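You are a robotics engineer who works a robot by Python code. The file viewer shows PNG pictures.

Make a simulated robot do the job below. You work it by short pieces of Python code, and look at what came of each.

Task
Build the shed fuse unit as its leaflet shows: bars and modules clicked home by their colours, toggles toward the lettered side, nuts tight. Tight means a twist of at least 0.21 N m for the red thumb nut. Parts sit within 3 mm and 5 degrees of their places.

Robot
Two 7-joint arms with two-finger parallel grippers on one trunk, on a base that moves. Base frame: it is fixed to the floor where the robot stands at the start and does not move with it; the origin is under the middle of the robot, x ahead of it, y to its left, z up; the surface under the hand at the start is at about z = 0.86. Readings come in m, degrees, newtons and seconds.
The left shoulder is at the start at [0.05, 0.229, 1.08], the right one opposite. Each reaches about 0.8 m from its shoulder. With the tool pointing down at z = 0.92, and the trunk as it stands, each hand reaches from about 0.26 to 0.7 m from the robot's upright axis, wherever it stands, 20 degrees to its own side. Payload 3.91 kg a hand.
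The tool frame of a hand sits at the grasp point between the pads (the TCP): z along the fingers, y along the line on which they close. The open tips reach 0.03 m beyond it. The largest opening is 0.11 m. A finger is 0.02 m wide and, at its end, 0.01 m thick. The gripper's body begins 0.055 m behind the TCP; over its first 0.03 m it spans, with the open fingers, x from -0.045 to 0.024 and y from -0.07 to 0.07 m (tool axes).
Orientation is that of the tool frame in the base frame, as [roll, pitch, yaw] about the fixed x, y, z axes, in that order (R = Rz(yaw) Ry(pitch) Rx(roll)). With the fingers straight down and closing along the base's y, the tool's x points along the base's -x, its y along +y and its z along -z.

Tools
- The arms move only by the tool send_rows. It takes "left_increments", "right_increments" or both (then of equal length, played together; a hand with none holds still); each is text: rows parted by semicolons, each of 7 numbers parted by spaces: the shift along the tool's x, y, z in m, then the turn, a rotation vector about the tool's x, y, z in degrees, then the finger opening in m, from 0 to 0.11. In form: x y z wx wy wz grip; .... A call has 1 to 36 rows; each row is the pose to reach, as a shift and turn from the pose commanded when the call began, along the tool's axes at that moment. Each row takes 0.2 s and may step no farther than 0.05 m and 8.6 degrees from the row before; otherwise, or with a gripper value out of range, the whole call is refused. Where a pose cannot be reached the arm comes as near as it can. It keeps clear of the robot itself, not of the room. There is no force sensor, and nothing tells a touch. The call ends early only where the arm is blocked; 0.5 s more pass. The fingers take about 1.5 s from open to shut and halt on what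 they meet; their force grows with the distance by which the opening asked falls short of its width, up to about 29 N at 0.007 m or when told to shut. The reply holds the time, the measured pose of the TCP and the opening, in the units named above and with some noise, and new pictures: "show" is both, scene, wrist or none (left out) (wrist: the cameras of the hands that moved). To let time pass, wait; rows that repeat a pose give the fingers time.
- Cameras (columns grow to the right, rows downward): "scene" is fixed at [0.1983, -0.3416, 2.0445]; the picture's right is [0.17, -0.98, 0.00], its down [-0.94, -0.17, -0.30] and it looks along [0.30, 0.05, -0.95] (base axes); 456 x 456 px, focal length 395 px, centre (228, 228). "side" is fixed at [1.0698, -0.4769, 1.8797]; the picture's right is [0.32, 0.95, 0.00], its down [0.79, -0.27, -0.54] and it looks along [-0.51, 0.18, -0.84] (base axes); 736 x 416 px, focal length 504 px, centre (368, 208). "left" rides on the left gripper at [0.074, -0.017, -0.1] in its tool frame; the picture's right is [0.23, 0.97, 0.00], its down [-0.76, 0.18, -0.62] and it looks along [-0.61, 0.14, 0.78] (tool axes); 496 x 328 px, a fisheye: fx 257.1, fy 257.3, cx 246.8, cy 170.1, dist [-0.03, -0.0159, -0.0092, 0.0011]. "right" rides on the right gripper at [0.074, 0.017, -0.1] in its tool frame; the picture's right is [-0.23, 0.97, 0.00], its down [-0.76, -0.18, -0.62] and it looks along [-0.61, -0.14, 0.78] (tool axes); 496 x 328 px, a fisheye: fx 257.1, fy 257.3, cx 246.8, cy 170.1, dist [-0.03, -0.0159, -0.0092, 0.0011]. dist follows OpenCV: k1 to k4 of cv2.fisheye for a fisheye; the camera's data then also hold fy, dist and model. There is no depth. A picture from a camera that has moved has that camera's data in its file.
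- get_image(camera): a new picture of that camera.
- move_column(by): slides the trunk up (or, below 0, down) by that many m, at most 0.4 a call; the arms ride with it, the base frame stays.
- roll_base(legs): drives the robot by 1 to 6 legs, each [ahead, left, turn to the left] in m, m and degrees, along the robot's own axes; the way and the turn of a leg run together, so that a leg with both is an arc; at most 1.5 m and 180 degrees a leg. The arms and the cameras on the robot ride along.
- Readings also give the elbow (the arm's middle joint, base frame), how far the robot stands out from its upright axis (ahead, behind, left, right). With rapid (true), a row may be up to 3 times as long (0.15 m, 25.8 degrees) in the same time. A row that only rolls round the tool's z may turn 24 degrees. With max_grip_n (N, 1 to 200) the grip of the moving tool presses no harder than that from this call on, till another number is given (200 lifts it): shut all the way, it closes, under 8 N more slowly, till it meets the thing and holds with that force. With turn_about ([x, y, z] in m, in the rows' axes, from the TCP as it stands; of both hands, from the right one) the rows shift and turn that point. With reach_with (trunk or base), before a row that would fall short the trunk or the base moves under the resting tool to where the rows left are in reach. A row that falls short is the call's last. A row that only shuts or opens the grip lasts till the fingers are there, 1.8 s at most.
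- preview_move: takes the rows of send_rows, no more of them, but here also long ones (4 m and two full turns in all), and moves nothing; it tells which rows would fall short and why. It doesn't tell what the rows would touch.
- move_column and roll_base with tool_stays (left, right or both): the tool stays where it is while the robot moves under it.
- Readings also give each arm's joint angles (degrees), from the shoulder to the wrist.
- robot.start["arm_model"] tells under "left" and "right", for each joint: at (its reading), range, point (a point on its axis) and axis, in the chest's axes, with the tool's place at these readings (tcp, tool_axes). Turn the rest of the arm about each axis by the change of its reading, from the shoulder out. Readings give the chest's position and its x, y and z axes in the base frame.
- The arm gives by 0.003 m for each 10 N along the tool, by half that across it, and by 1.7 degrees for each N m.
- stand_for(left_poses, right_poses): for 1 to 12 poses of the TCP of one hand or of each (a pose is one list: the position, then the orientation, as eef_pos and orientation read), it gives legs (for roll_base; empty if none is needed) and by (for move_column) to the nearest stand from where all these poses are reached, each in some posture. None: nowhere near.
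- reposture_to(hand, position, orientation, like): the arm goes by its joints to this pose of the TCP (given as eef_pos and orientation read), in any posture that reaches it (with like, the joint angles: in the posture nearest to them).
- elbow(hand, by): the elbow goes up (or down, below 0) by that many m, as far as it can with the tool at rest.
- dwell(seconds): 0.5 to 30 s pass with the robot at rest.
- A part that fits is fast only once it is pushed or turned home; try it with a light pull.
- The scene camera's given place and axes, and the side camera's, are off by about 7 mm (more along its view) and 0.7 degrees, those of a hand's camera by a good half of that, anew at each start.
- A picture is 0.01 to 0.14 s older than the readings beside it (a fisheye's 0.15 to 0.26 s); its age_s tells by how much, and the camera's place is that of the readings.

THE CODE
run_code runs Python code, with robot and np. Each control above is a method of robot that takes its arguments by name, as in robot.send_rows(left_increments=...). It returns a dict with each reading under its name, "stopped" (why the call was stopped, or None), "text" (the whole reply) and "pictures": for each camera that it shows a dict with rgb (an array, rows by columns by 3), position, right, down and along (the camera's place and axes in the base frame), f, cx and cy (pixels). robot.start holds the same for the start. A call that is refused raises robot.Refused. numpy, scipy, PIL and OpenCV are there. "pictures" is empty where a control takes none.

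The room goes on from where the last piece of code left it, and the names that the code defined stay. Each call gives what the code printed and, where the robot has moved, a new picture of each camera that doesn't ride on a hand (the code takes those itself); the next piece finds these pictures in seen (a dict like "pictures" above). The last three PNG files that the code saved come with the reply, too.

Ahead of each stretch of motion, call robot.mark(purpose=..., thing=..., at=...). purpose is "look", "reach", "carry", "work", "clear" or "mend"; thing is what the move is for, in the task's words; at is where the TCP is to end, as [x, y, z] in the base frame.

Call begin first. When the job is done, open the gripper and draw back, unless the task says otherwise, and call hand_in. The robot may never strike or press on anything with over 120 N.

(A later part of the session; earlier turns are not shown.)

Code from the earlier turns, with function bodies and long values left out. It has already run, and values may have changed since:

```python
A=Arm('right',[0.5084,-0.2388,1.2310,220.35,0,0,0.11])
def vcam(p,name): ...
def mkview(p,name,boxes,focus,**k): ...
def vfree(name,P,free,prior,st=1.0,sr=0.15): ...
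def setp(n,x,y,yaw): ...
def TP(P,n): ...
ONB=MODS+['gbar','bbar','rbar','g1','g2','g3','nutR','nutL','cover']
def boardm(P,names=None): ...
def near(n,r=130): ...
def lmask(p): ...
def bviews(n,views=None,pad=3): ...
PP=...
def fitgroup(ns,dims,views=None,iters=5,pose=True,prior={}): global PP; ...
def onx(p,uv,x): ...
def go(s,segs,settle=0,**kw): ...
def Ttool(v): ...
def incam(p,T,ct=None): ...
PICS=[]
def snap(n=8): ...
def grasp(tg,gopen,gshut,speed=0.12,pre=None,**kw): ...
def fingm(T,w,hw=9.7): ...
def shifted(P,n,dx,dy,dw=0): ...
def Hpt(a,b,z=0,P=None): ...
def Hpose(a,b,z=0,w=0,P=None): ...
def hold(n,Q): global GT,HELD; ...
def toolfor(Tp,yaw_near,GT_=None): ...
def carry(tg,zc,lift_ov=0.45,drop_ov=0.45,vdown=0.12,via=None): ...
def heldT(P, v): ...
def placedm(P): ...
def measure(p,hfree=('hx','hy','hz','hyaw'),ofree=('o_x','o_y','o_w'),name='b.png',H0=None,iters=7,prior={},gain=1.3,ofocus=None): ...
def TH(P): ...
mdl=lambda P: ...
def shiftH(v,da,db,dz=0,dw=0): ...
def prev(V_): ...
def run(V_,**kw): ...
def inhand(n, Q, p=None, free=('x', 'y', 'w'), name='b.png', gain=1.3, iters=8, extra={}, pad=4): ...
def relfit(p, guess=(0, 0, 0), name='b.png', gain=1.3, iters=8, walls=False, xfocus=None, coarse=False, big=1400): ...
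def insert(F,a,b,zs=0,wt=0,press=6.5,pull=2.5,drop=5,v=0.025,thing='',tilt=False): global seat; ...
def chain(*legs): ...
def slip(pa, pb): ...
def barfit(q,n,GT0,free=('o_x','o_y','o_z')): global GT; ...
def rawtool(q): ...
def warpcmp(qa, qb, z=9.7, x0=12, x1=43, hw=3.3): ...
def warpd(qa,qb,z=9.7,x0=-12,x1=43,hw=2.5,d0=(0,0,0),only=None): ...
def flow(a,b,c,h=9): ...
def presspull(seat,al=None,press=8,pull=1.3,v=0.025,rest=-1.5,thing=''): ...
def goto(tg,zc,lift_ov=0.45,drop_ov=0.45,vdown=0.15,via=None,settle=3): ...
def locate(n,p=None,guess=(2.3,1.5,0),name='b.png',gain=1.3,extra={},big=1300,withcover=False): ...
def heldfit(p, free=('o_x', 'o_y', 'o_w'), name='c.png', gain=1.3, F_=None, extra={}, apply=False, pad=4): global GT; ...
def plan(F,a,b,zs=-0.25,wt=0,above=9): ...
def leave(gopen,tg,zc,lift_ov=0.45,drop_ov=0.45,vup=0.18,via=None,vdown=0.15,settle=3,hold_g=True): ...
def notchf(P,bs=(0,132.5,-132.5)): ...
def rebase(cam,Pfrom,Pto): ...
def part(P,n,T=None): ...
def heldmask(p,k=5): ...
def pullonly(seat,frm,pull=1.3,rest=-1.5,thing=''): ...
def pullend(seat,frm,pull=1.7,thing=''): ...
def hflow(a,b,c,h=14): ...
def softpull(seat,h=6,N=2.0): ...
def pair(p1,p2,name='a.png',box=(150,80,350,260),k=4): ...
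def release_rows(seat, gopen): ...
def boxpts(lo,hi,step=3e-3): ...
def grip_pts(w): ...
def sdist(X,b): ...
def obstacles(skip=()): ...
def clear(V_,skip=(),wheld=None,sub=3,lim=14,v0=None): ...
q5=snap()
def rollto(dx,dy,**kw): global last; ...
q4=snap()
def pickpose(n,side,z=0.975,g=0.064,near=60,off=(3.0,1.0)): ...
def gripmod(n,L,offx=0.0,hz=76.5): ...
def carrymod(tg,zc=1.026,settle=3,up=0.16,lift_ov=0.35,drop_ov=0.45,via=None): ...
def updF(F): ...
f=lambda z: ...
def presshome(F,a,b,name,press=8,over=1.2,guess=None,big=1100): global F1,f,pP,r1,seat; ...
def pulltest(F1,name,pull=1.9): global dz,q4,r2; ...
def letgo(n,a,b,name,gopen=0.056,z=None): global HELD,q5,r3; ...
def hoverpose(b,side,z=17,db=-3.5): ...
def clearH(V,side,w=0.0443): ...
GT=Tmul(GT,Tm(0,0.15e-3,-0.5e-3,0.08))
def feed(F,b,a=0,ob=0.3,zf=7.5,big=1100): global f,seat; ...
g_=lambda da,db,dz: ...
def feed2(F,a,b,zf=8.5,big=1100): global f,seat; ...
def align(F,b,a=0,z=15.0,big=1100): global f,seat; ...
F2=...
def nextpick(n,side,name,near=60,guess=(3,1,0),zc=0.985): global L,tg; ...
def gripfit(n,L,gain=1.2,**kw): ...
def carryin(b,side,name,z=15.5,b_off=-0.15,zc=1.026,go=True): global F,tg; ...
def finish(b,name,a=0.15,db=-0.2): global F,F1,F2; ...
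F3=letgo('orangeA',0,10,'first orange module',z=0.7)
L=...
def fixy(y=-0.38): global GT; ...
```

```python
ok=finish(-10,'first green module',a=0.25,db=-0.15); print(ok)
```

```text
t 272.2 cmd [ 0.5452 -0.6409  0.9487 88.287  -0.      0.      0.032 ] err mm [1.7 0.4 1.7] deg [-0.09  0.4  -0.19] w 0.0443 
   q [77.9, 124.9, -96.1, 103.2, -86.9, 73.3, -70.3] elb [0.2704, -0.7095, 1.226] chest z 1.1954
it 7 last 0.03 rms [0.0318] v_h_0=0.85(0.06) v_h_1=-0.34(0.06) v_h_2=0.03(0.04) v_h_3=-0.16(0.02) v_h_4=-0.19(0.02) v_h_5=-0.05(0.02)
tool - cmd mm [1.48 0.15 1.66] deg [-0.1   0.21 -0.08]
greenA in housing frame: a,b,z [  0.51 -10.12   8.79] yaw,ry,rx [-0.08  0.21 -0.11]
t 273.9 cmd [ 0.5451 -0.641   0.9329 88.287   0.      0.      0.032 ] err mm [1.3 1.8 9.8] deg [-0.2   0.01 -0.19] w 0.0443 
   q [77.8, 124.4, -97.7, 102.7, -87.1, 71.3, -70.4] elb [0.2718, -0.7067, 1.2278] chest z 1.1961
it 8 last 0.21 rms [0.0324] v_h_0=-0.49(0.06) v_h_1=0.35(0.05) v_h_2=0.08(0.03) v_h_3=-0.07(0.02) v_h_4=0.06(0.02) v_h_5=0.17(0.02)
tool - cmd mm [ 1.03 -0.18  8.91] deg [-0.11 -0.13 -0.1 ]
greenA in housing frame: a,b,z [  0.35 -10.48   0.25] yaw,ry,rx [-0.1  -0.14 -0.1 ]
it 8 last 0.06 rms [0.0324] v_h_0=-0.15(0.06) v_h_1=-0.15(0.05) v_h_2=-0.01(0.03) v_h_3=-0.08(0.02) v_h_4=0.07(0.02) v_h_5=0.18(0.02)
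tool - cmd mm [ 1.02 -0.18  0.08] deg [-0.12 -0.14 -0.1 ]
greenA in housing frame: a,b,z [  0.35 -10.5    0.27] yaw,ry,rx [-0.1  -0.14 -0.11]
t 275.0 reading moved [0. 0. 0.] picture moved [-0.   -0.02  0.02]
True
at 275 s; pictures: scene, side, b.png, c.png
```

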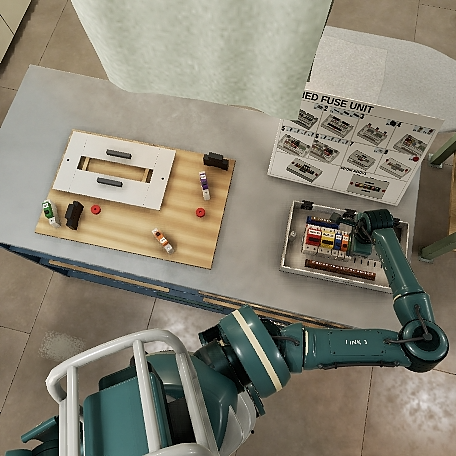

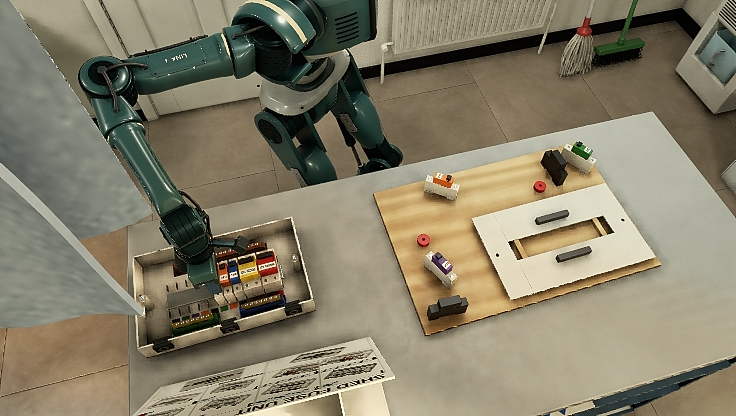

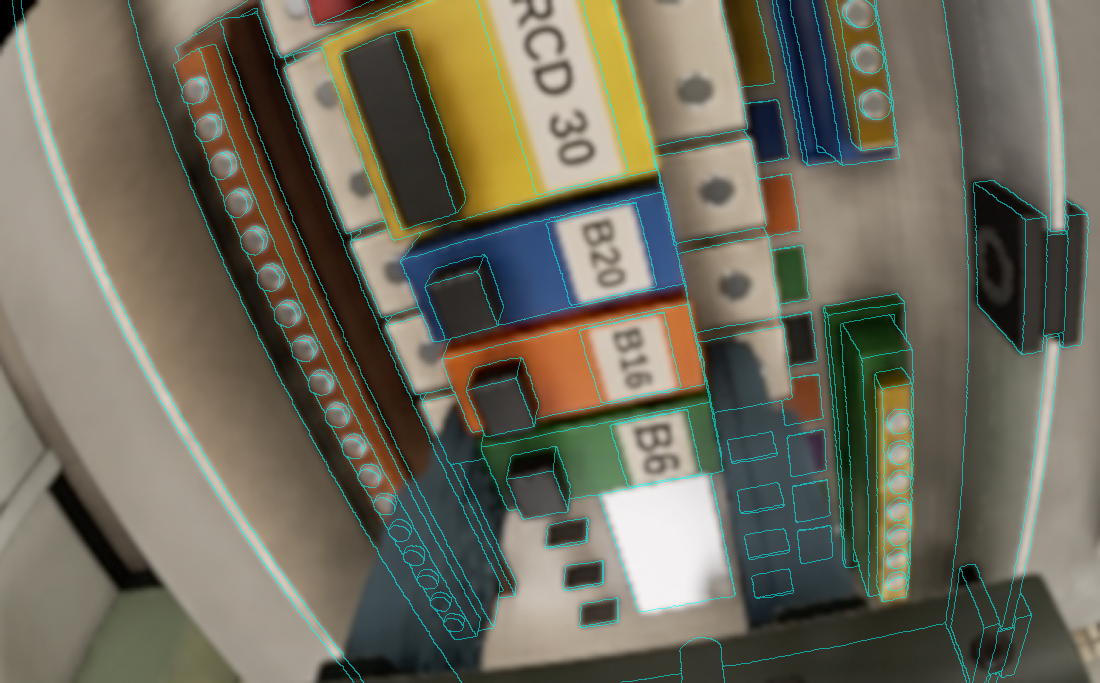

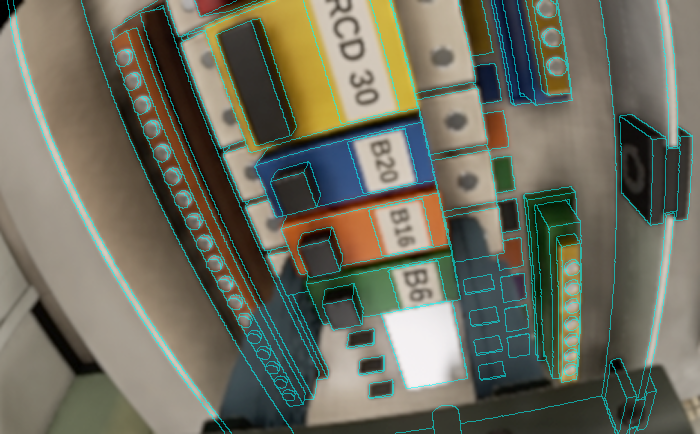

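```python
F3=letgo('greenA',0,-10,'first green module',z=0.7)
if (F3['Th'][1]-F2['Th'][1])[2]>0.0007: L=nextpick('blankB',1,'first black blank',near=30,guess=(4,-1,0))
```

```text
it 8 last 0.12 rms [0.0365] v_h_0=-0.87(0.05) v_h_1=-1.20(0.05) v_h_2=-1.15(0.03) v_h_3=-0.08(0.02) v_h_4=0.16(0.02) v_h_5=0.21(0.01)
tool - cmd mm [0.93 1.41 1.33] deg [-0.15 -0.23 -0.06]
t 275.8 w 0.0563 spring-back: reading [0.9 0.  0.6] picture [-0.13  1.59  1.25]
it 6 last 0.75 rms [0.0498] o_x=-0.30(0.15) o_y=-0.96(0.32) o_z=-1.28(0.40) o_w=-0.02(0.43)
greenA left at [ -0.3  -10.96  -0.58  -0.02]
19 rows: every row is in reach
P:greenA/finger 3.4@0.0; P:orangeA/finger 3.4@0.0
t 279.7 cmd [ 0.751  -0.2035  0.975  -5.8468  0.      0.      0.064 ] err mm [ 0.3  1.9 -0.6] deg [-0.18  0.22 -0.05] w 0.0643 
   q [82.1, 43.2, -80.5, 48.3, -96.9, 89.4, 50.8] elb [0.525, -0.4001, 1.1703] chest z 1.202
it 7 last 0.47 rms [0.0219] v_h_0=2.44(0.26) v_h_1=0.40(0.19) v_h_2=0.68(0.15) v_h_3=0.33(0.05) v_h_4=-0.42(0.07) v_h_5=1.07(0.05)
tool - cmd mm [ 3.44 -2.34 -0.79] deg [-0.43 -0.19 -1.1 ]
it 3 last 0.08 rms [0.0197] blankB_x=754.14(0.05) blankB_y=-202.49(0.06) blankB_w=-96.07(0.12)
blankB moved from the first estimate [np.float64(0.09), np.float64(-0.01), np.float64(-0.22)] cmd frame [ 750.26 -199.34  864.82] -94.96
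at 280 s; pictures: scene, side, b.png
```

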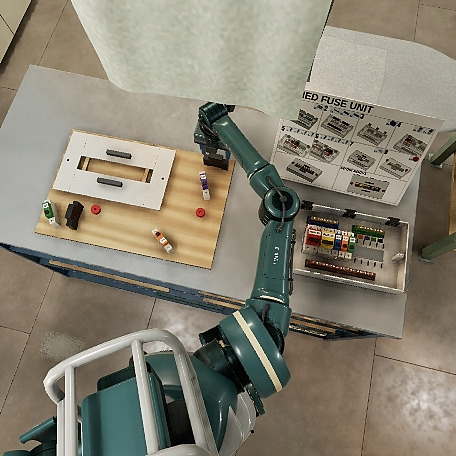

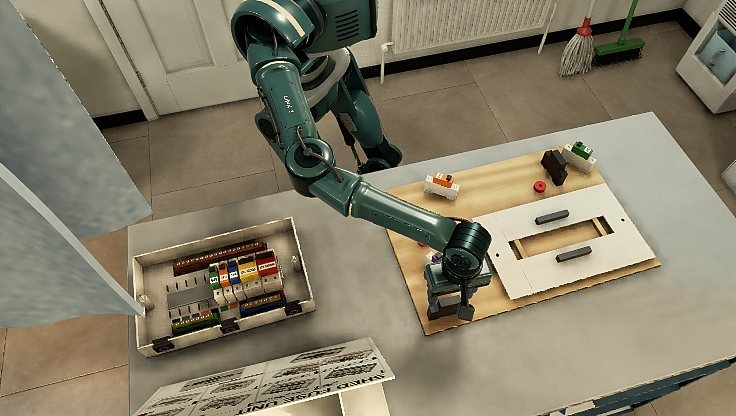

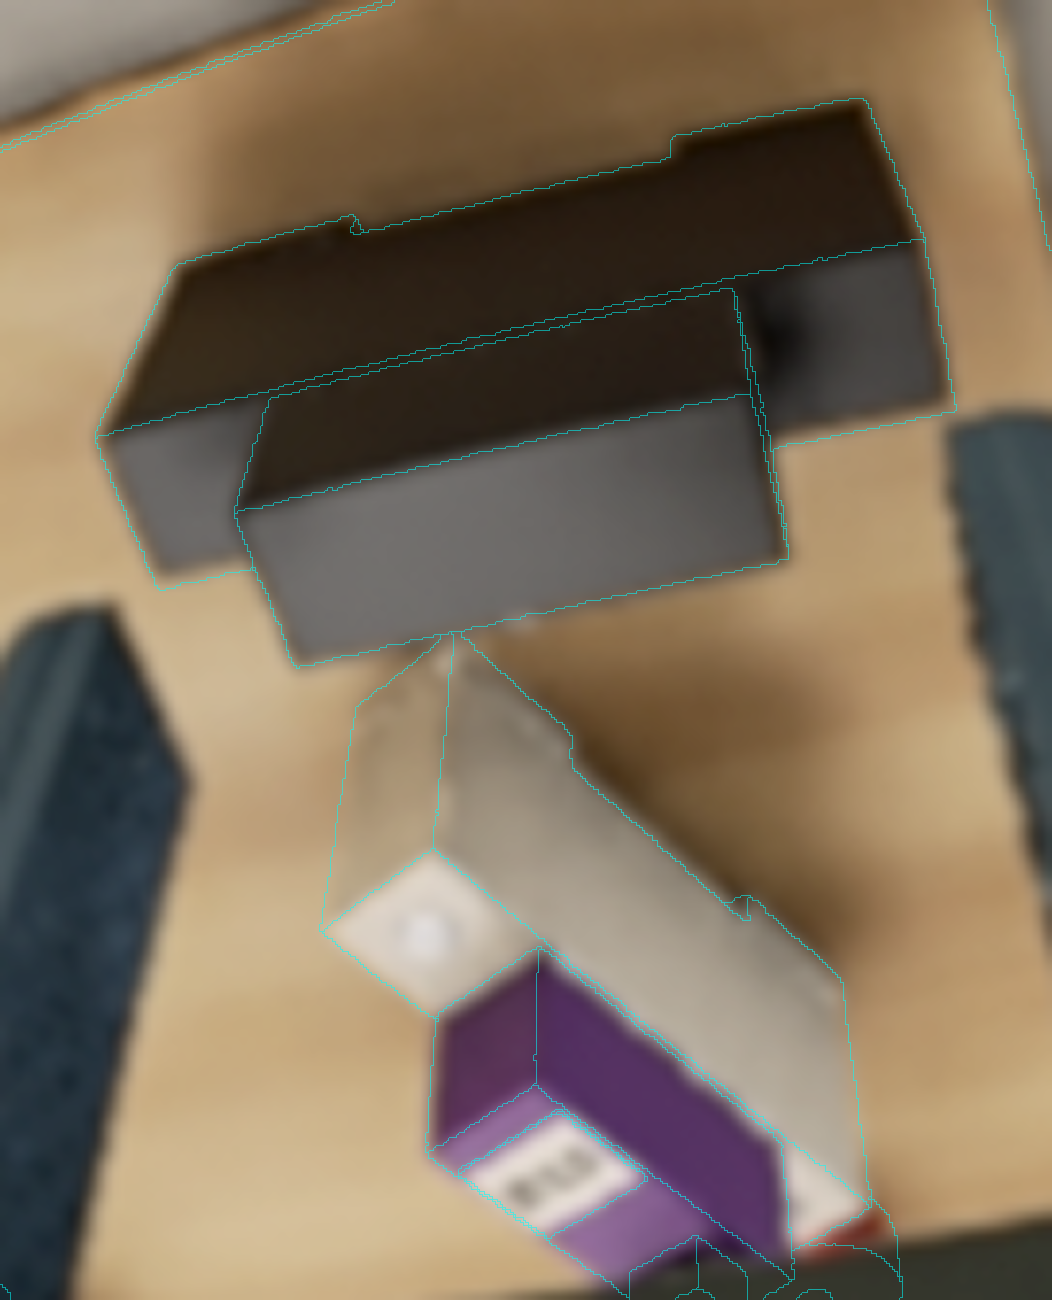

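```python
def gripfit(n,L,gain=1.2,**kw):
    L=dict(L); L['pos']=L['pos'].copy(); zb=0.5*(np.clip(L['pos'][2]*1e3,863.5,866)+864.6); L['pos'][2]=zb/1e3
    Q=gripmod(n,L,**kw); Qf=inhand(n,Q,free=('x','y','z','w'),gain=gain); hold(n,Qf)
    zin=0.15*(GT[1][2]*1e3+0.3)+0.85*77.2; Q[n+'_z']=A.v[2]*1e3-zin-PP['bz']; Q=inhand(n,Q,free=('x','y','w'),gain=gain); hold(n,Q); ONB.remove(n); return Q
Q=gripfit('blankB',L,gain=1.8); fixy(); V=carryin(-30,1,'first black blank',go=False,b_off=-0.6)
```

```text
blankB/finger 3.5@1.0
t 282.2 cmd [ 0.7502 -0.1999  0.9412 -4.9644  0.      0.      0.032 ] err mm [0.8 0.7 1.5] deg [-0.    0.   -0.14] w 0.0439 
   q [78.9, 41.8, -80.8, 46.3, -97.2, 85.6, 49.6] elb [0.5242, -0.3944, 1.1559] chest z 1.202
it 5 last 0.07 rms [0.0159] blankB_x=750.15(0.08) blankB_y=-198.89(0.04) blankB_z=-0.76(0.14) blankB_w=-94.81(0.09)
in hand: origin [-0.14 -0.99 77.97] 
 [[ 0.0027  1.      0.    ]
 [ 1.     -0.0027  0.    ]
 [ 0.      0.     -1.    ]]
it 5 last 0.04 rms [0.0167] blankB_x=750.49(0.04) blankB_y=-198.89(0.05) blankB_w=-94.75(0.10)
in hand: origin [ 0.2  -1.01 77.36] 
 [[ 0.0037  1.      0.    ]
 [ 1.     -0.0037  0.    ]
 [ 0.      0.     -1.    ]]
26 rows: every row is in reach
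board/held -0.2@0.0; P:greenA/held 2.6@21.0; P:greenA/finger 2.6@21.0; H:rib/held 4.9@23.0; P:orangeA/held 11.4@14.3; P:yellow/held 11.7@13.3; P:blue/held 11.7@13.7; H:rail/held 11.7@23.0
at 282 s; pictures: scene, side, b.png
```

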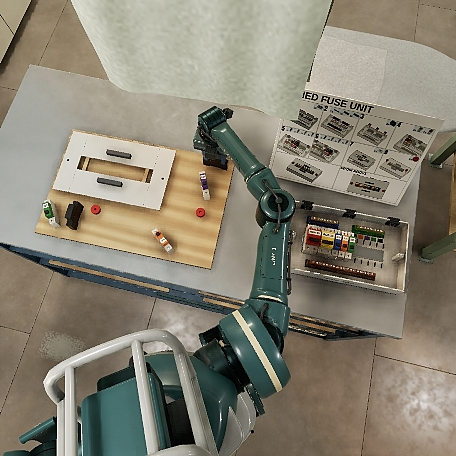

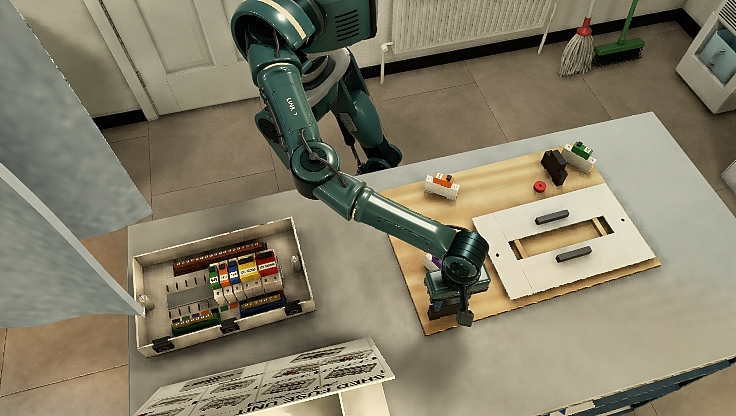

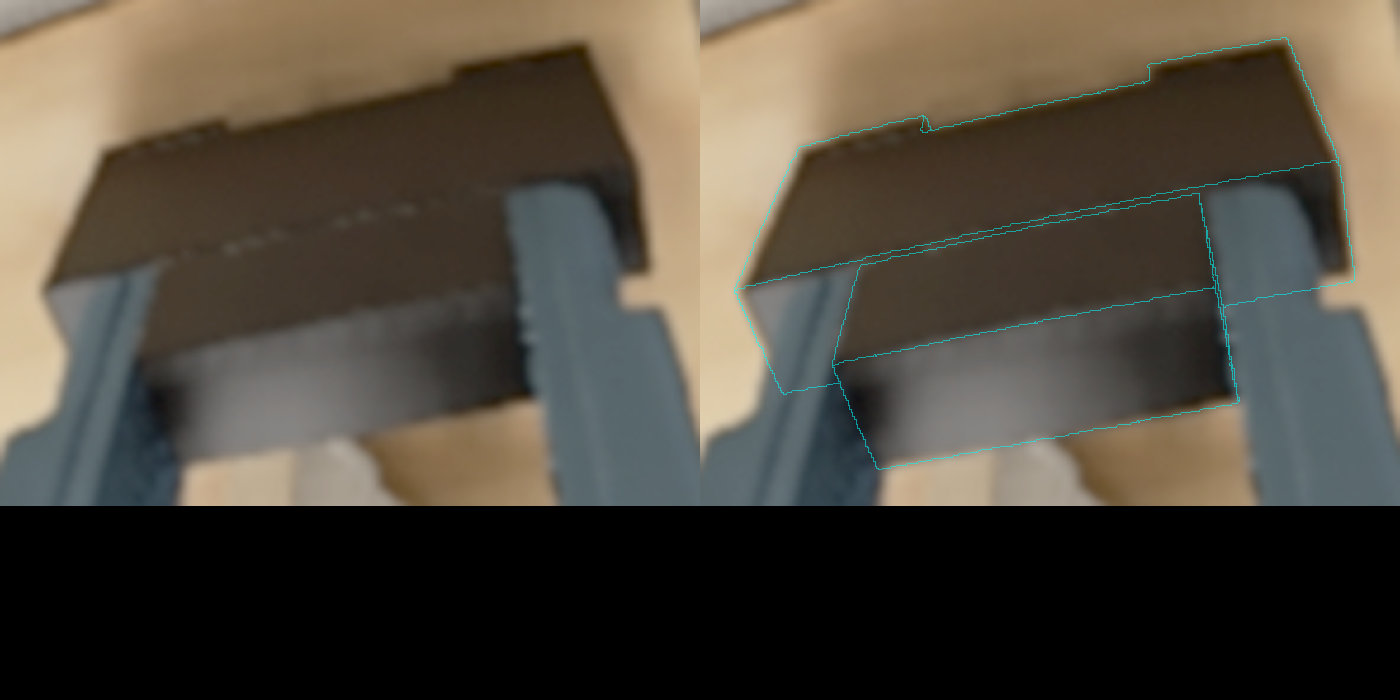

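```python
F=carryin(-30,1,'first black blank',b_off=-0.6)
```

```text
26 rows: every row is in reach
board/held -0.2@0.0; P:greenA/held 2.6@21.0; P:greenA/finger 2.6@21.0; H:rib/held 4.9@23.0; P:orangeA/held 11.4@14.3; P:yellow/held 11.7@13.3; P:blue/held 11.7@13.7; H:rail/held 11.7@23.0
t 287.5 cmd [ 0.5448 -0.6618  0.9559 88.1858 -0.      0.      0.032 ] err mm [0.7 1.6 1.6] deg [-0.2   0.11 -0.09] w 0.0439 
   q [87.0, 126.8, -98.5, 100.6, -90.4, 79.0, -74.1] elb [0.256, -0.7126, 1.2082] chest z 1.2003
it 8 last 0.03 rms [0.0312] v_h_0=-0.83(0.07) v_h_1=-0.76(0.07) v_h_2=-1.38(0.04) v_h_3=-0.14(0.02) v_h_4=0.16(0.02) v_h_5=0.14(0.02)
tool - cmd mm [0.38 0.69 1.75] deg [-0.19 -0.17 -0.  ]
blankB in housing frame: a,b,z [  0.08 -29.56  16.3 ] yaw,ry,rx [-0.   -0.17 -0.18]
it 5 last 0.03 rms [0.038] o_x=-0.50(0.15) o_y=0.16(0.06) o_w=0.04(0.30)
refit: in tool [ 0.36 -0.88 77.36] in housing [ -0.42 -29.39  16.29] [ 0.04 -0.17 -0.18]
at 288 s; pictures: scene, side, b.png, c.png
```

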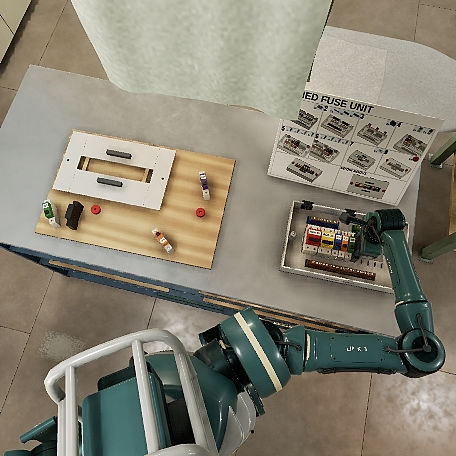

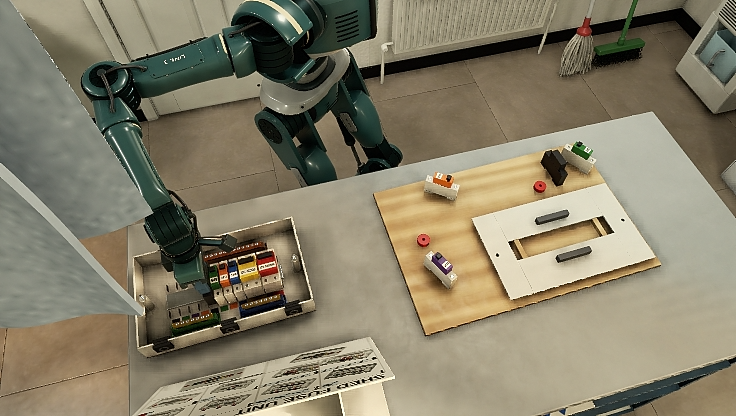

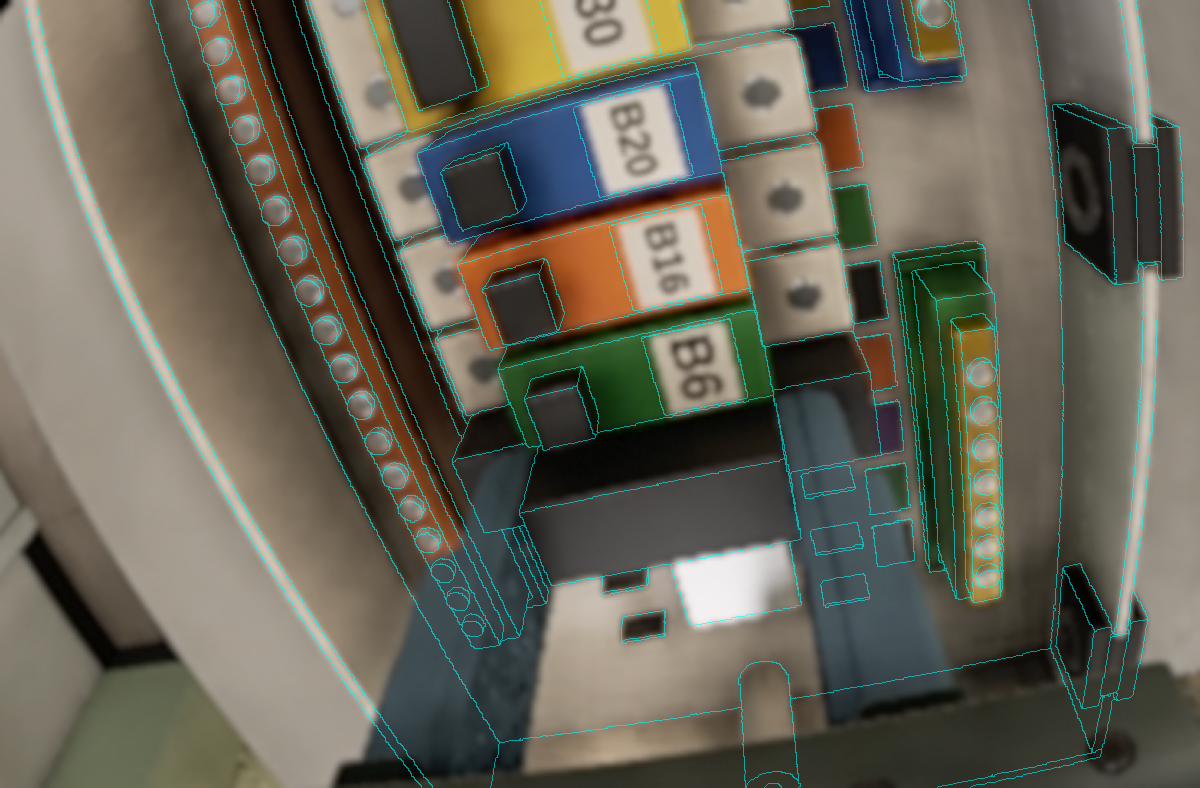

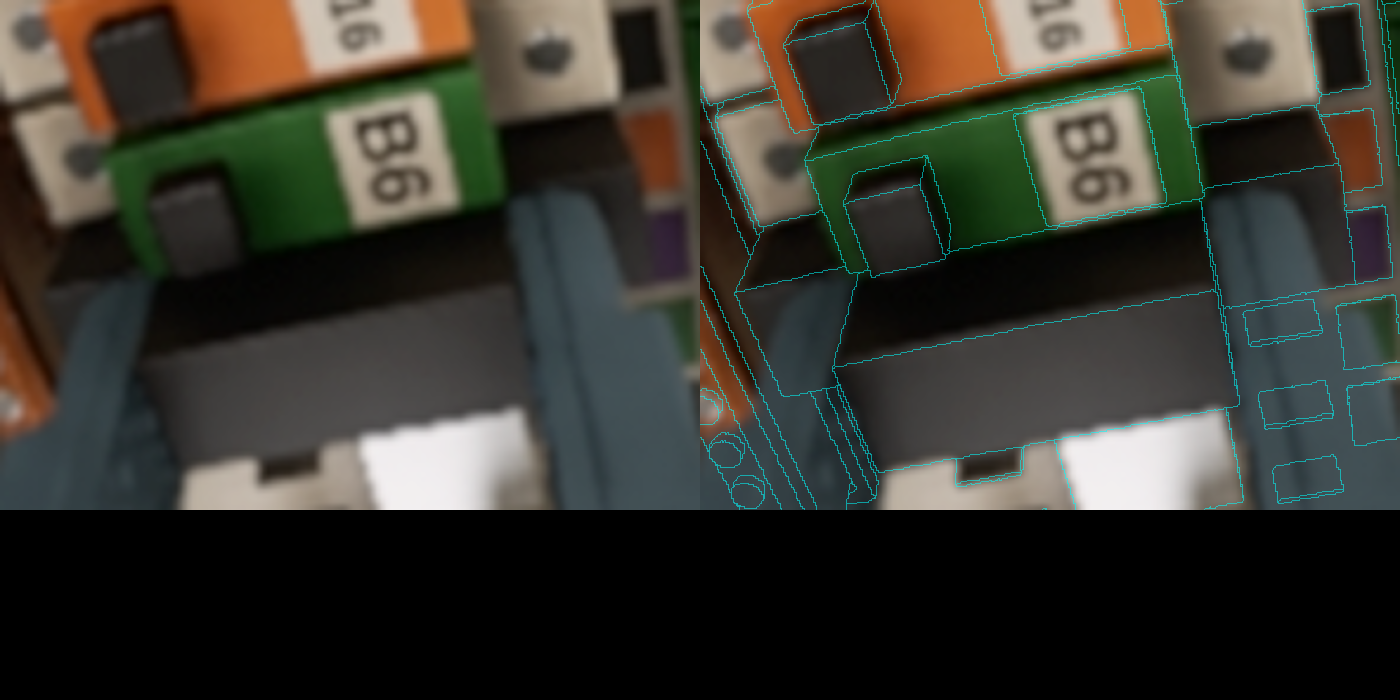

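```python
ok=finish(-30,'first black blank',a=0.25,db=-0.15); print(ok)
```

```text
t 288.8 cmd [ 0.5449 -0.6623  0.9481 88.1858 -0.      0.      0.032 ] err mm [1.6 1.1 2. ] deg [-0.2   0.11 -0.09] w 0.0439 
   q [87.0, 126.5, -100.0, 100.1, -90.6, 77.6, -74.2] elb [0.2564, -0.7128, 1.2053] chest z 1.2003
it 3 last 0.07 rms [0.0319] v_h_0=0.55(0.06) v_h_1=-0.44(0.06) v_h_2=0.82(0.04) v_h_3=-0.11(0.02) v_h_4=-0.01(0.02) v_h_5=0.08(0.02)
tool - cmd mm [0.79 0.22 1.28] deg [-0.12 -0.01 -0.07]
blankB in housing frame: a,b,z [  0.4  -30.4    8.03] yaw,ry,rx [-0.07 -0.01 -0.11]
t 290.5 cmd [ 0.5448 -0.662   0.9331 88.1858  0.      0.      0.032 ] err mm [0.6 0.2 9.2] deg [-0.1   0.   -0.09] w 0.0439 
   q [87.0, 126.1, -101.6, 99.4, -90.5, 75.9, -74.4] elb [0.2601, -0.7113, 1.2027] chest z 1.2014
it 6 last 0.06 rms [0.0315] v_h_0=-0.11(0.06) v_h_1=0.69(0.05) v_h_2=-0.15(0.03) v_h_3=0.06(0.02) v_h_4=0.05(0.02) v_h_5=0.11(0.02)
tool - cmd mm [ 0.7  -0.1   8.73] deg [ 0.03 -0.12 -0.06]
blankB in housing frame: a,b,z [  0.37 -30.27   0.45] yaw,ry,rx [-0.06 -0.12  0.04]
it 8 last 0.14 rms [0.0314] v_h_0=0.09(0.06) v_h_1=0.24(0.05) v_h_2=-0.01(0.03) v_h_3=0.09(0.02) v_h_4=-0.01(0.02) v_h_5=0.09(0.02)
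tool - cmd mm [ 0.77 -0.14 -0.3 ] deg [ 0.07 -0.08 -0.08]
blankB in housing frame: a,b,z [  0.38 -30.25   0.47] yaw,ry,rx [-0.08 -0.07  0.08]
t 291.6 reading moved [0. 0. 0.] picture moved [0.01 0.02 0.02]
True
at 292 s; pictures: scene, side, b.png, c.png
```

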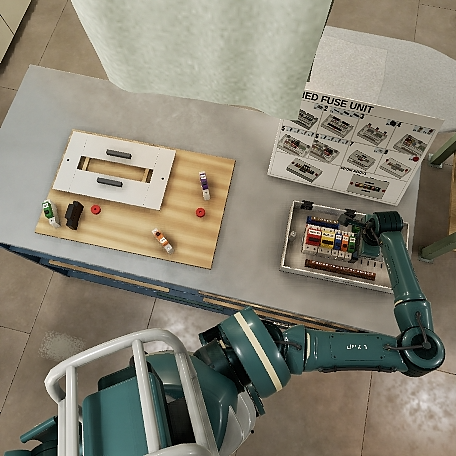

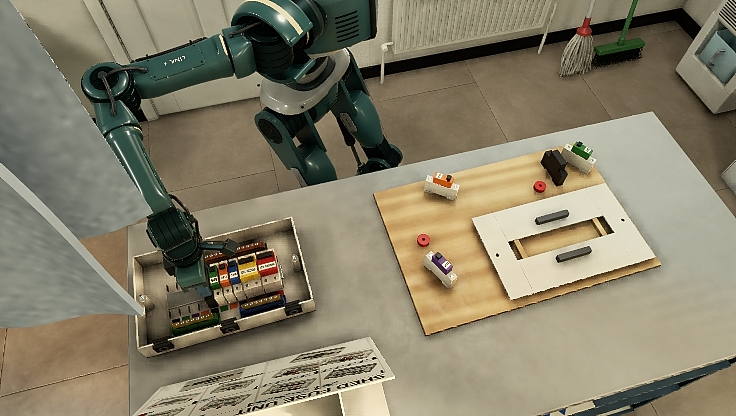

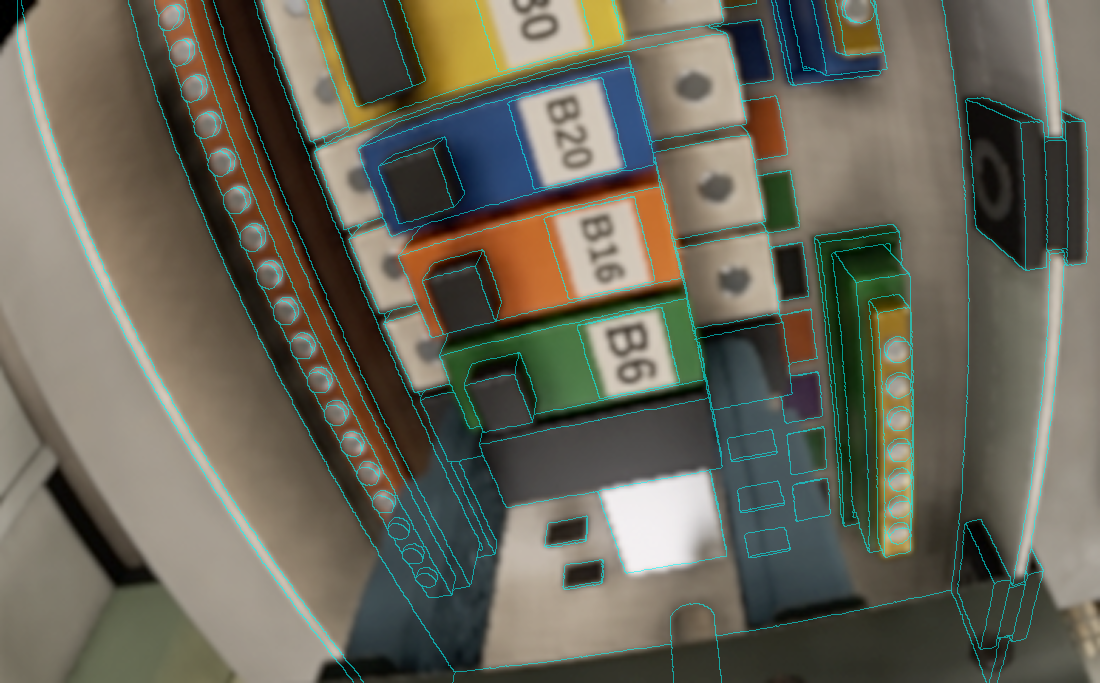

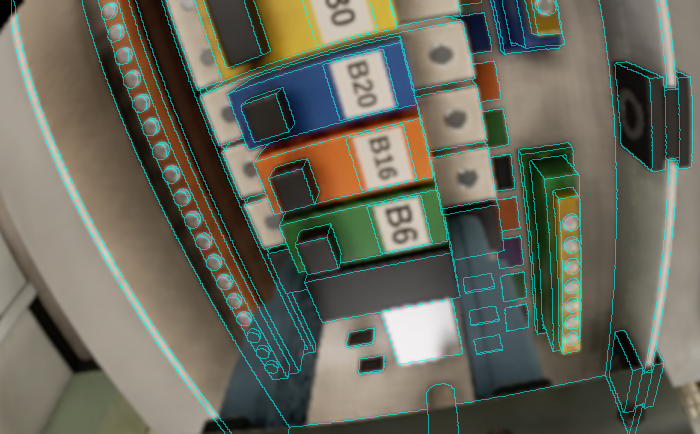

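```python
F3=letgo('blankB',0,-30,'first black blank',z=0.7)
if (F3['Th'][1]-F2['Th'][1])[2]>0.0007: L=nextpick('orangeB',1,'second orange module',near=0,guess=(4.5,-0.5,0))
```

```text
it 8 last 0.05 rms [0.0346] v_h_0=0.21(0.06) v_h_1=0.06(0.05) v_h_2=-1.59(0.03) v_h_3=0.14(0.02) v_h_4=0.08(0.02) v_h_5=0.16(0.02)
tool - cmd mm [1.47 0.9  1.77] deg [ 0.09 -0.2  -0.07]
t 292.4 w 0.0558 spring-back: reading [0.8 1.5 1.3] picture [0.67 1.06 2.06]
it 6 last 0.44 rms [0.0468] o_x=0.08(0.19) o_y=2.20(0.20) o_z=2.85(0.25) o_w=0.19(0.24)
blankB left at [  0.08 -27.8    3.55   0.19]
23 rows: every row is in reach
P:blankB/finger 3.7@0.0; P:greenA/finger 3.9@0.0; orangeB/finger 10.1@19.0
t 297.1 cmd [  0.4672  -0.0934   0.975  -40.9468   0.       0.       0.064 ] err mm [2.3 1.1 1.8] deg [0.07 0.08 0.05] w 0.064 
   q [87.0, 41.2, -91.2, 105.7, -93.1, 87.3, 146.0] elb [0.5277, -0.3889, 1.1811] chest z 1.1937
it 7 last 0.79 rms [0.0272] v_h_0=-0.29(0.18) v_h_1=-1.58(0.22) v_h_2=-2.32(0.24) v_h_3=-0.54(0.07) v_h_4=0.31(0.06) v_h_5=0.34(0.07)
tool - cmd mm [ 5.18 -2.16  1.59] deg [ 0.18  0.69 -0.07]
it 3 last 0.04 rms [0.0273] orangeB_x=470.19(0.05) orangeB_y=-92.44(0.06) orangeB_w=-130.65(0.18)
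orangeB moved from the first estimate [np.float64(0.03), np.float64(-0.0), np.float64(0.3)] cmd frame [466.35 -90.64 862.38] -130.58
at 297 s; pictures: scene, side, b.png
```

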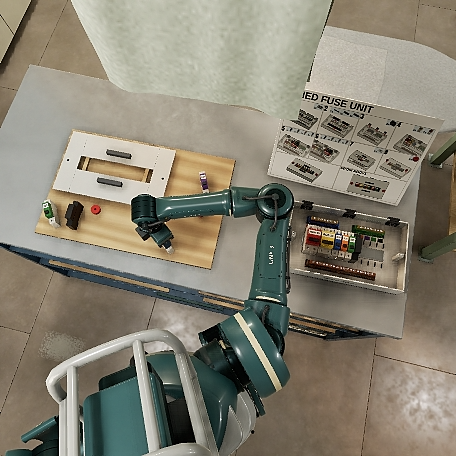

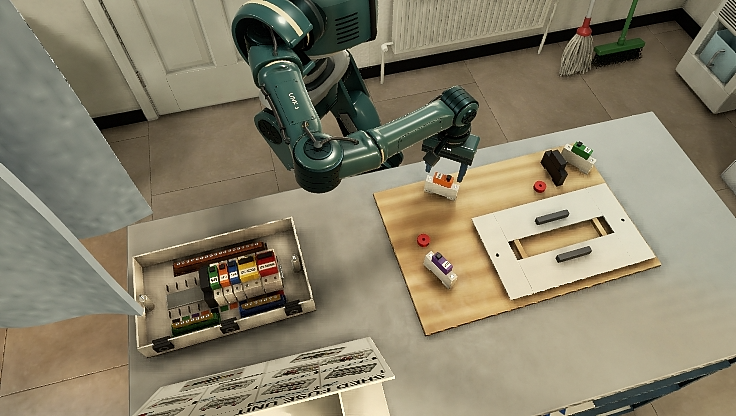

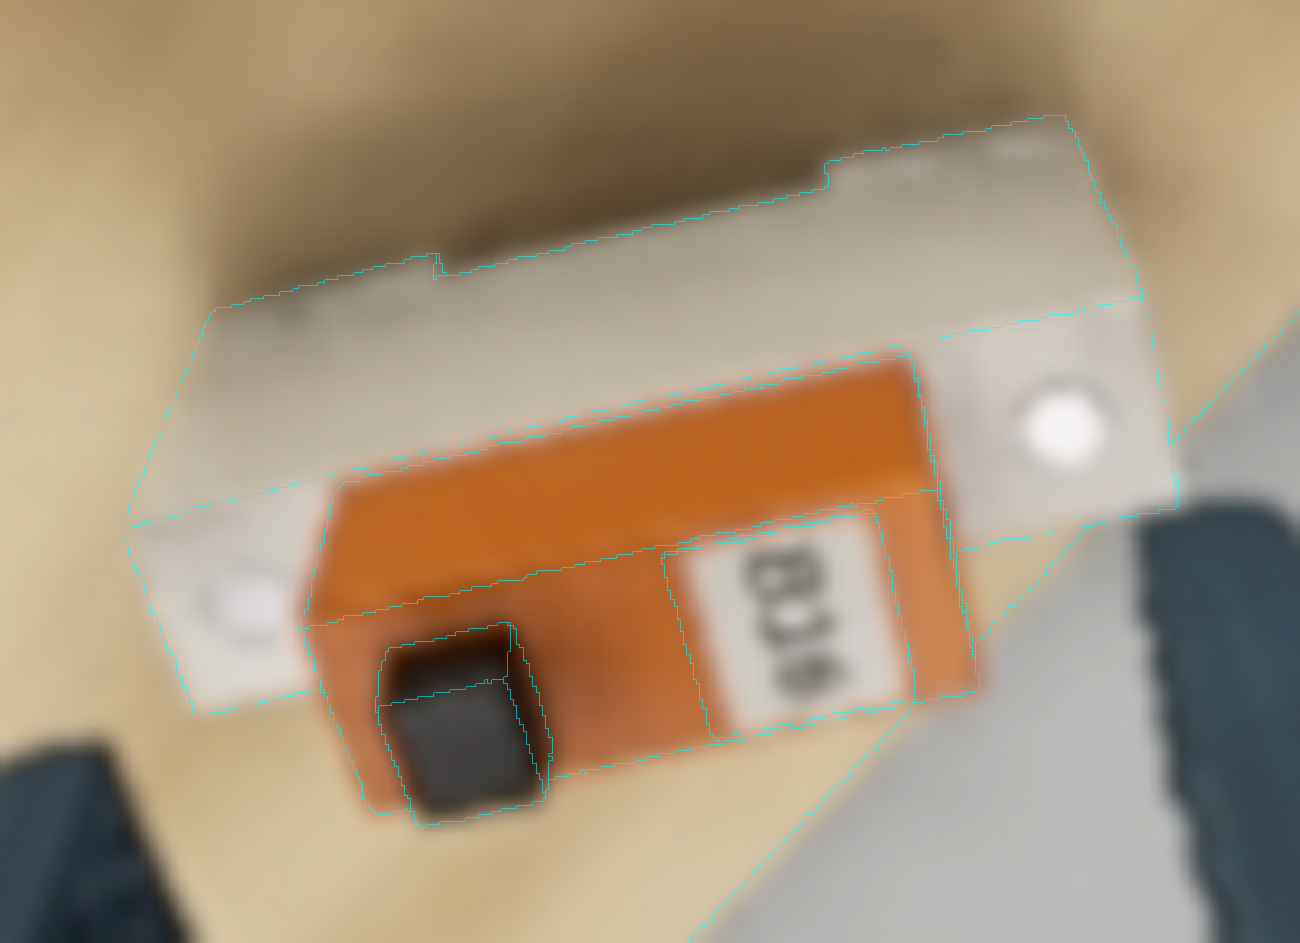

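```python
pair(q4,q5,box=(170,90,320,240),k=5)
print([flow(q4['rgb'],q5['rgb'],c,7) for c in [(243,150),(222,160),(272,140),(245,183),(265,176),(228,187)]])
```

```text
[array([-2.3 ,  0.12], dtype=float32), None, array([-1.77,  0.05], dtype=float32), array([-0.39,  0.18], dtype=float32), None, array([ 0.37, -0.78], dtype=float32)]
at 297 s; pictures: a.png
```

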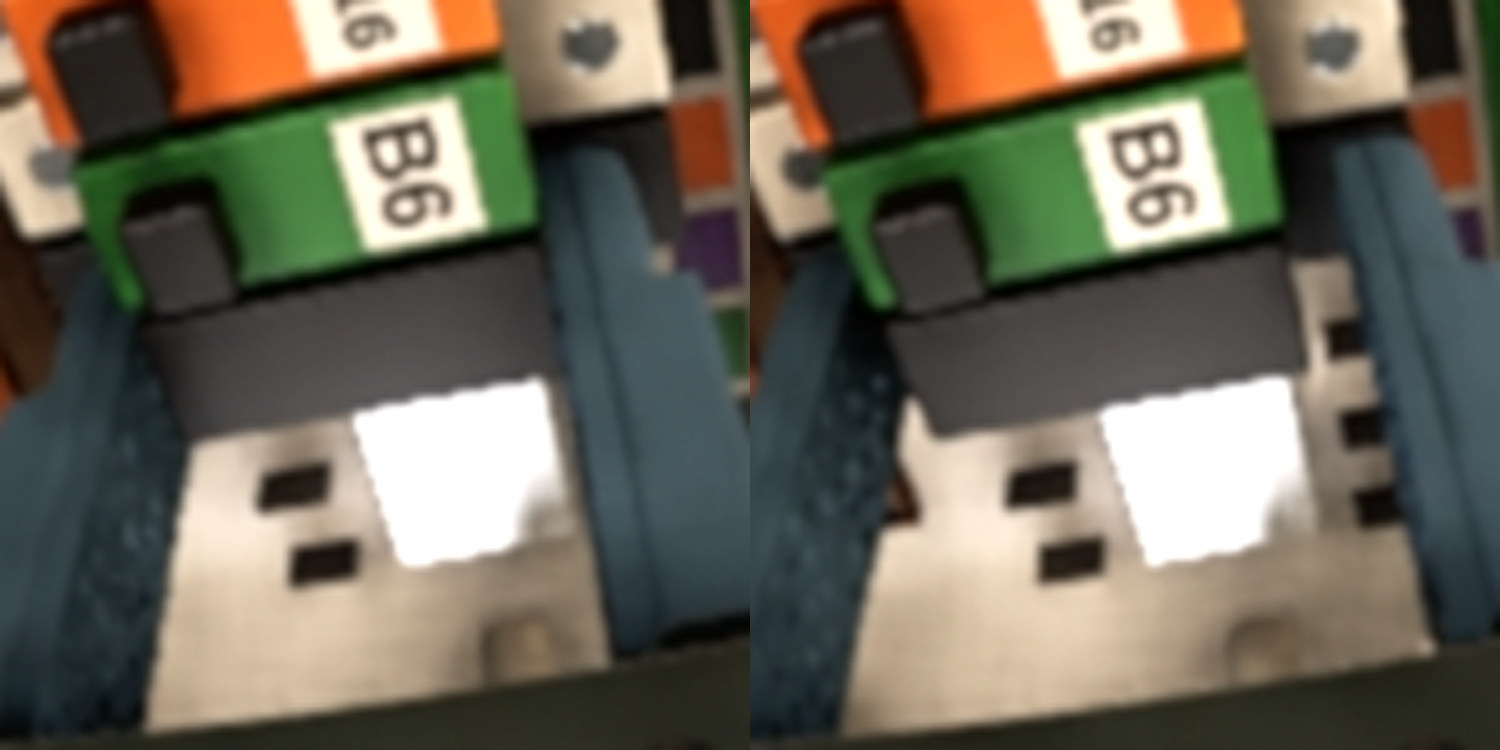

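```python
def fixL(L):
    L=dict(L); pos=L['pos'].copy(); zb=0.5*(np.clip(pos[2]*1e3,863.5,866)+864.6)/1e3
    c=PICS[-1]['position']; d=c-(pos+np.array([0,0,0.05])); pos+=d/d[2]*(zb-pos[2]); print('pos',np.round(L['pos']*1e3,2),'->',np.round(pos*1e3,2)); L['pos']=pos; return L
def gripfit(n,L,gain=1.2,**kw):
    L=fixL(L)
    Q=gripmod(n,L,**kw); Qf=inhand(n,Q,free=('x','y','z','w'),gain=gain); hold(n,Qf)
    zin=0.15*(GT[1][2]*1e3+0.3)+0.85*77.2; Q[n+'_z']=A.v[2]*1e3-zin-PP['bz']; Q=inhand(n,Q,free=('x','y','w'),gain=gain); hold(n,Q); ONB.remove(n); fixy(); return Q
Q=gripfit('orangeB',L); V=carryin(-50,1,'second orange module',go=False,b_off=-1.0)
```

```text
pos [466.35 -90.64 862.38] -> [466.82 -91.38 864.05]
orangeB/finger 2.8@1.0
t 298.9 cmd [  0.4665  -0.0918   0.9406 -40.5807   0.       0.       0.032 ] err mm [0.7 1.2 1.7] deg [ 0.08 -0.06  0.08] w 0.0443 
   q [83.4, 40.4, -93.1, 104.6, -96.7, 84.0, 145.4] elb [0.5242, -0.3823, 1.1647] chest z 1.1937
it 7 last 0.08 rms [0.0248] orangeB_x=465.62(0.10) orangeB_y=-90.19(0.13) orangeB_z=-1.27(0.20) orangeB_w=-130.51(0.16)
in hand: origin [-1.69 -0.67 77.82] 
 [[ 0.0012  1.      0.    ]
 [ 1.     -0.0012  0.    ]
 [ 0.      0.     -1.    ]]
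it 4 last 0.05 rms [0.025] orangeB_x=465.78(0.06) orangeB_y=-90.49(0.07) orangeB_w=-130.61(0.15)
in hand: origin [-1.37 -0.55 77.34] 
 [[-0.0005  1.      0.    ]
 [ 1.      0.0005  0.    ]
 [ 0.      0.     -1.    ]]
31 rows: every row is in reach
board/held -0.8@0.0; P:blankB/finger 1.5@26.0; P:blankB/held 3.0@26.0; H:rib/held 4.9@28.0; P:red/held 11.7@14.7; P:yellow/held 11.7@16.0; H:rail/held 11.7@28.0; P:greenA/held 12.2@19.3; P:blue/held 12.5@17.0; P:orangeA/held 13.5@18.7
at 299 s; pictures: scene, side, b.png
```

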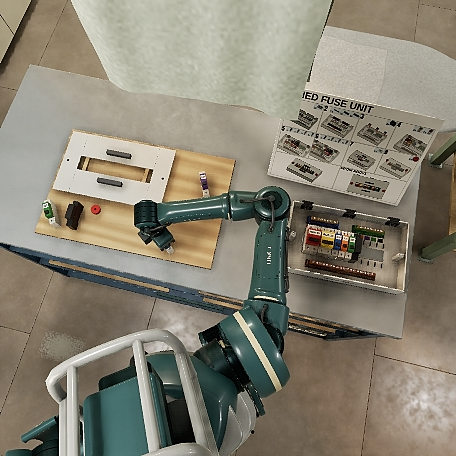

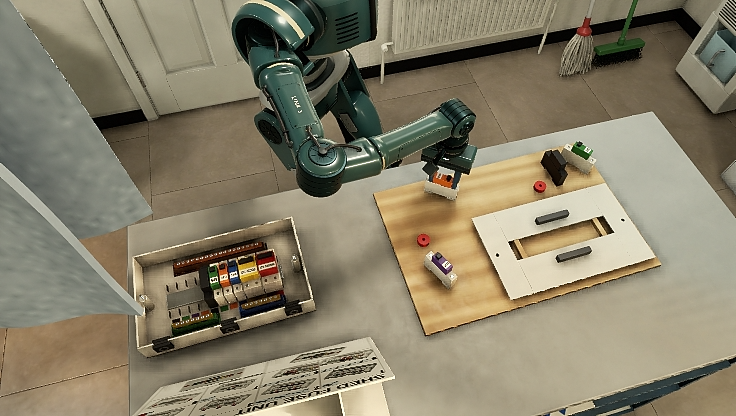

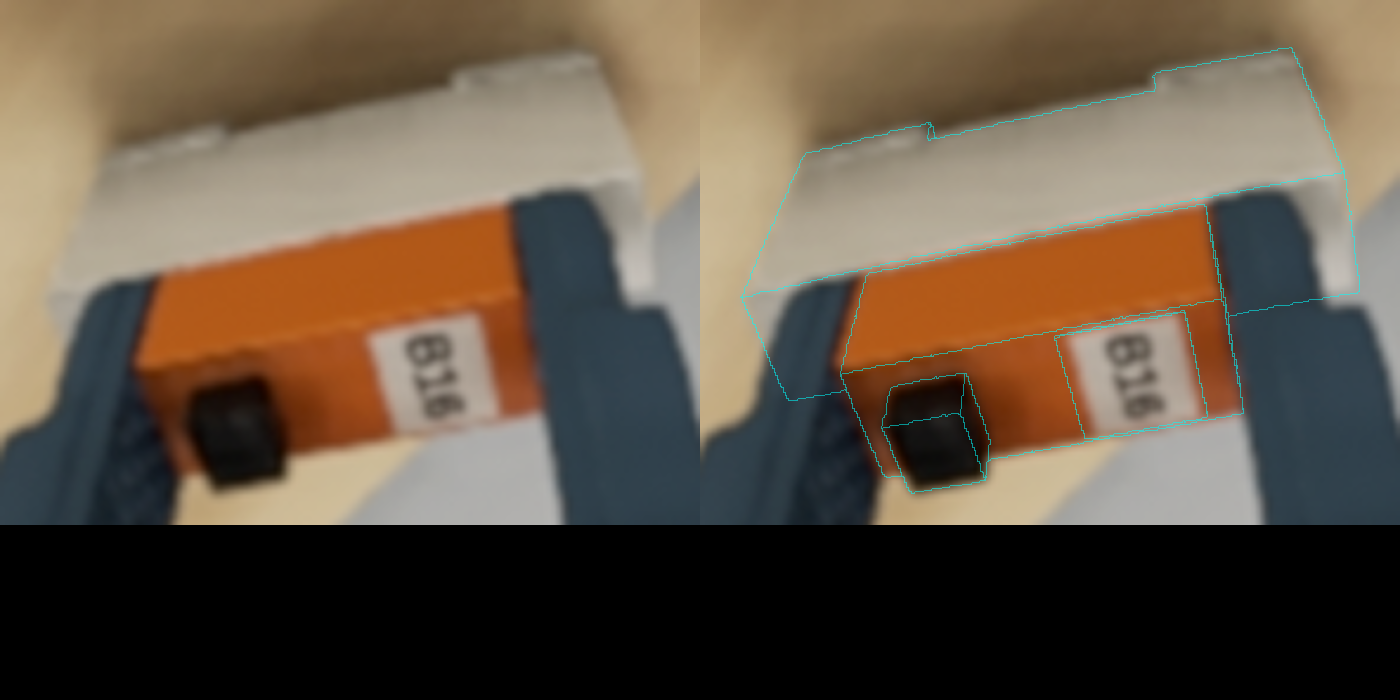

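```python
F=carryin(-50,1,'second orange module',b_off=-1.0)
```

```text
31 rows: every row is in reach
board/held -0.8@0.0; P:blankB/finger 1.5@26.0; P:blankB/held 3.0@26.0; H:rib/held 4.9@28.0; P:red/held 11.7@14.7; P:yellow/held 11.7@16.0; H:rail/held 11.7@28.0; P:greenA/held 12.2@19.3; P:blue/held 12.5@17.0; P:orangeA/held 13.5@18.7
t 305.4 cmd [ 0.5443 -0.6806  0.9559 88.4277 -0.      0.      0.032 ] err mm [1.2 1.4 1. ] deg [0.01 0.3  0.07] w 0.0443 
   q [93.5, 128.1, -99.1, 97.4, -92.9, 84.2, -78.4] elb [0.2462, -0.7156, 1.1802] chest z 1.1938
it 3 last 0.05 rms [0.0317] v_h_0=0.17(0.07) v_h_1=0.11(0.07) v_h_2=-1.12(0.04) v_h_3=-0.07(0.03) v_h_4=0.01(0.02) v_h_5=-0.16(0.02)
tool - cmd mm [ 0.84 -0.19  2.  ] deg [-0.05  0.1   0.13]
orangeB in housing frame: a,b,z [  0.19 -50.65  16.55] yaw,ry,rx [ 0.13  0.1  -0.05]
it 4 last 0.04 rms [0.0303] o_x=-0.18(0.06) o_y=-0.01(0.08) o_w=0.25(0.24)
refit: in tool [-1.39 -0.56 77.34] in housing [  0.02 -50.66  16.55] [ 0.38  0.1  -0.05]
at 305 s; pictures: scene, side, b.png, c.png
```

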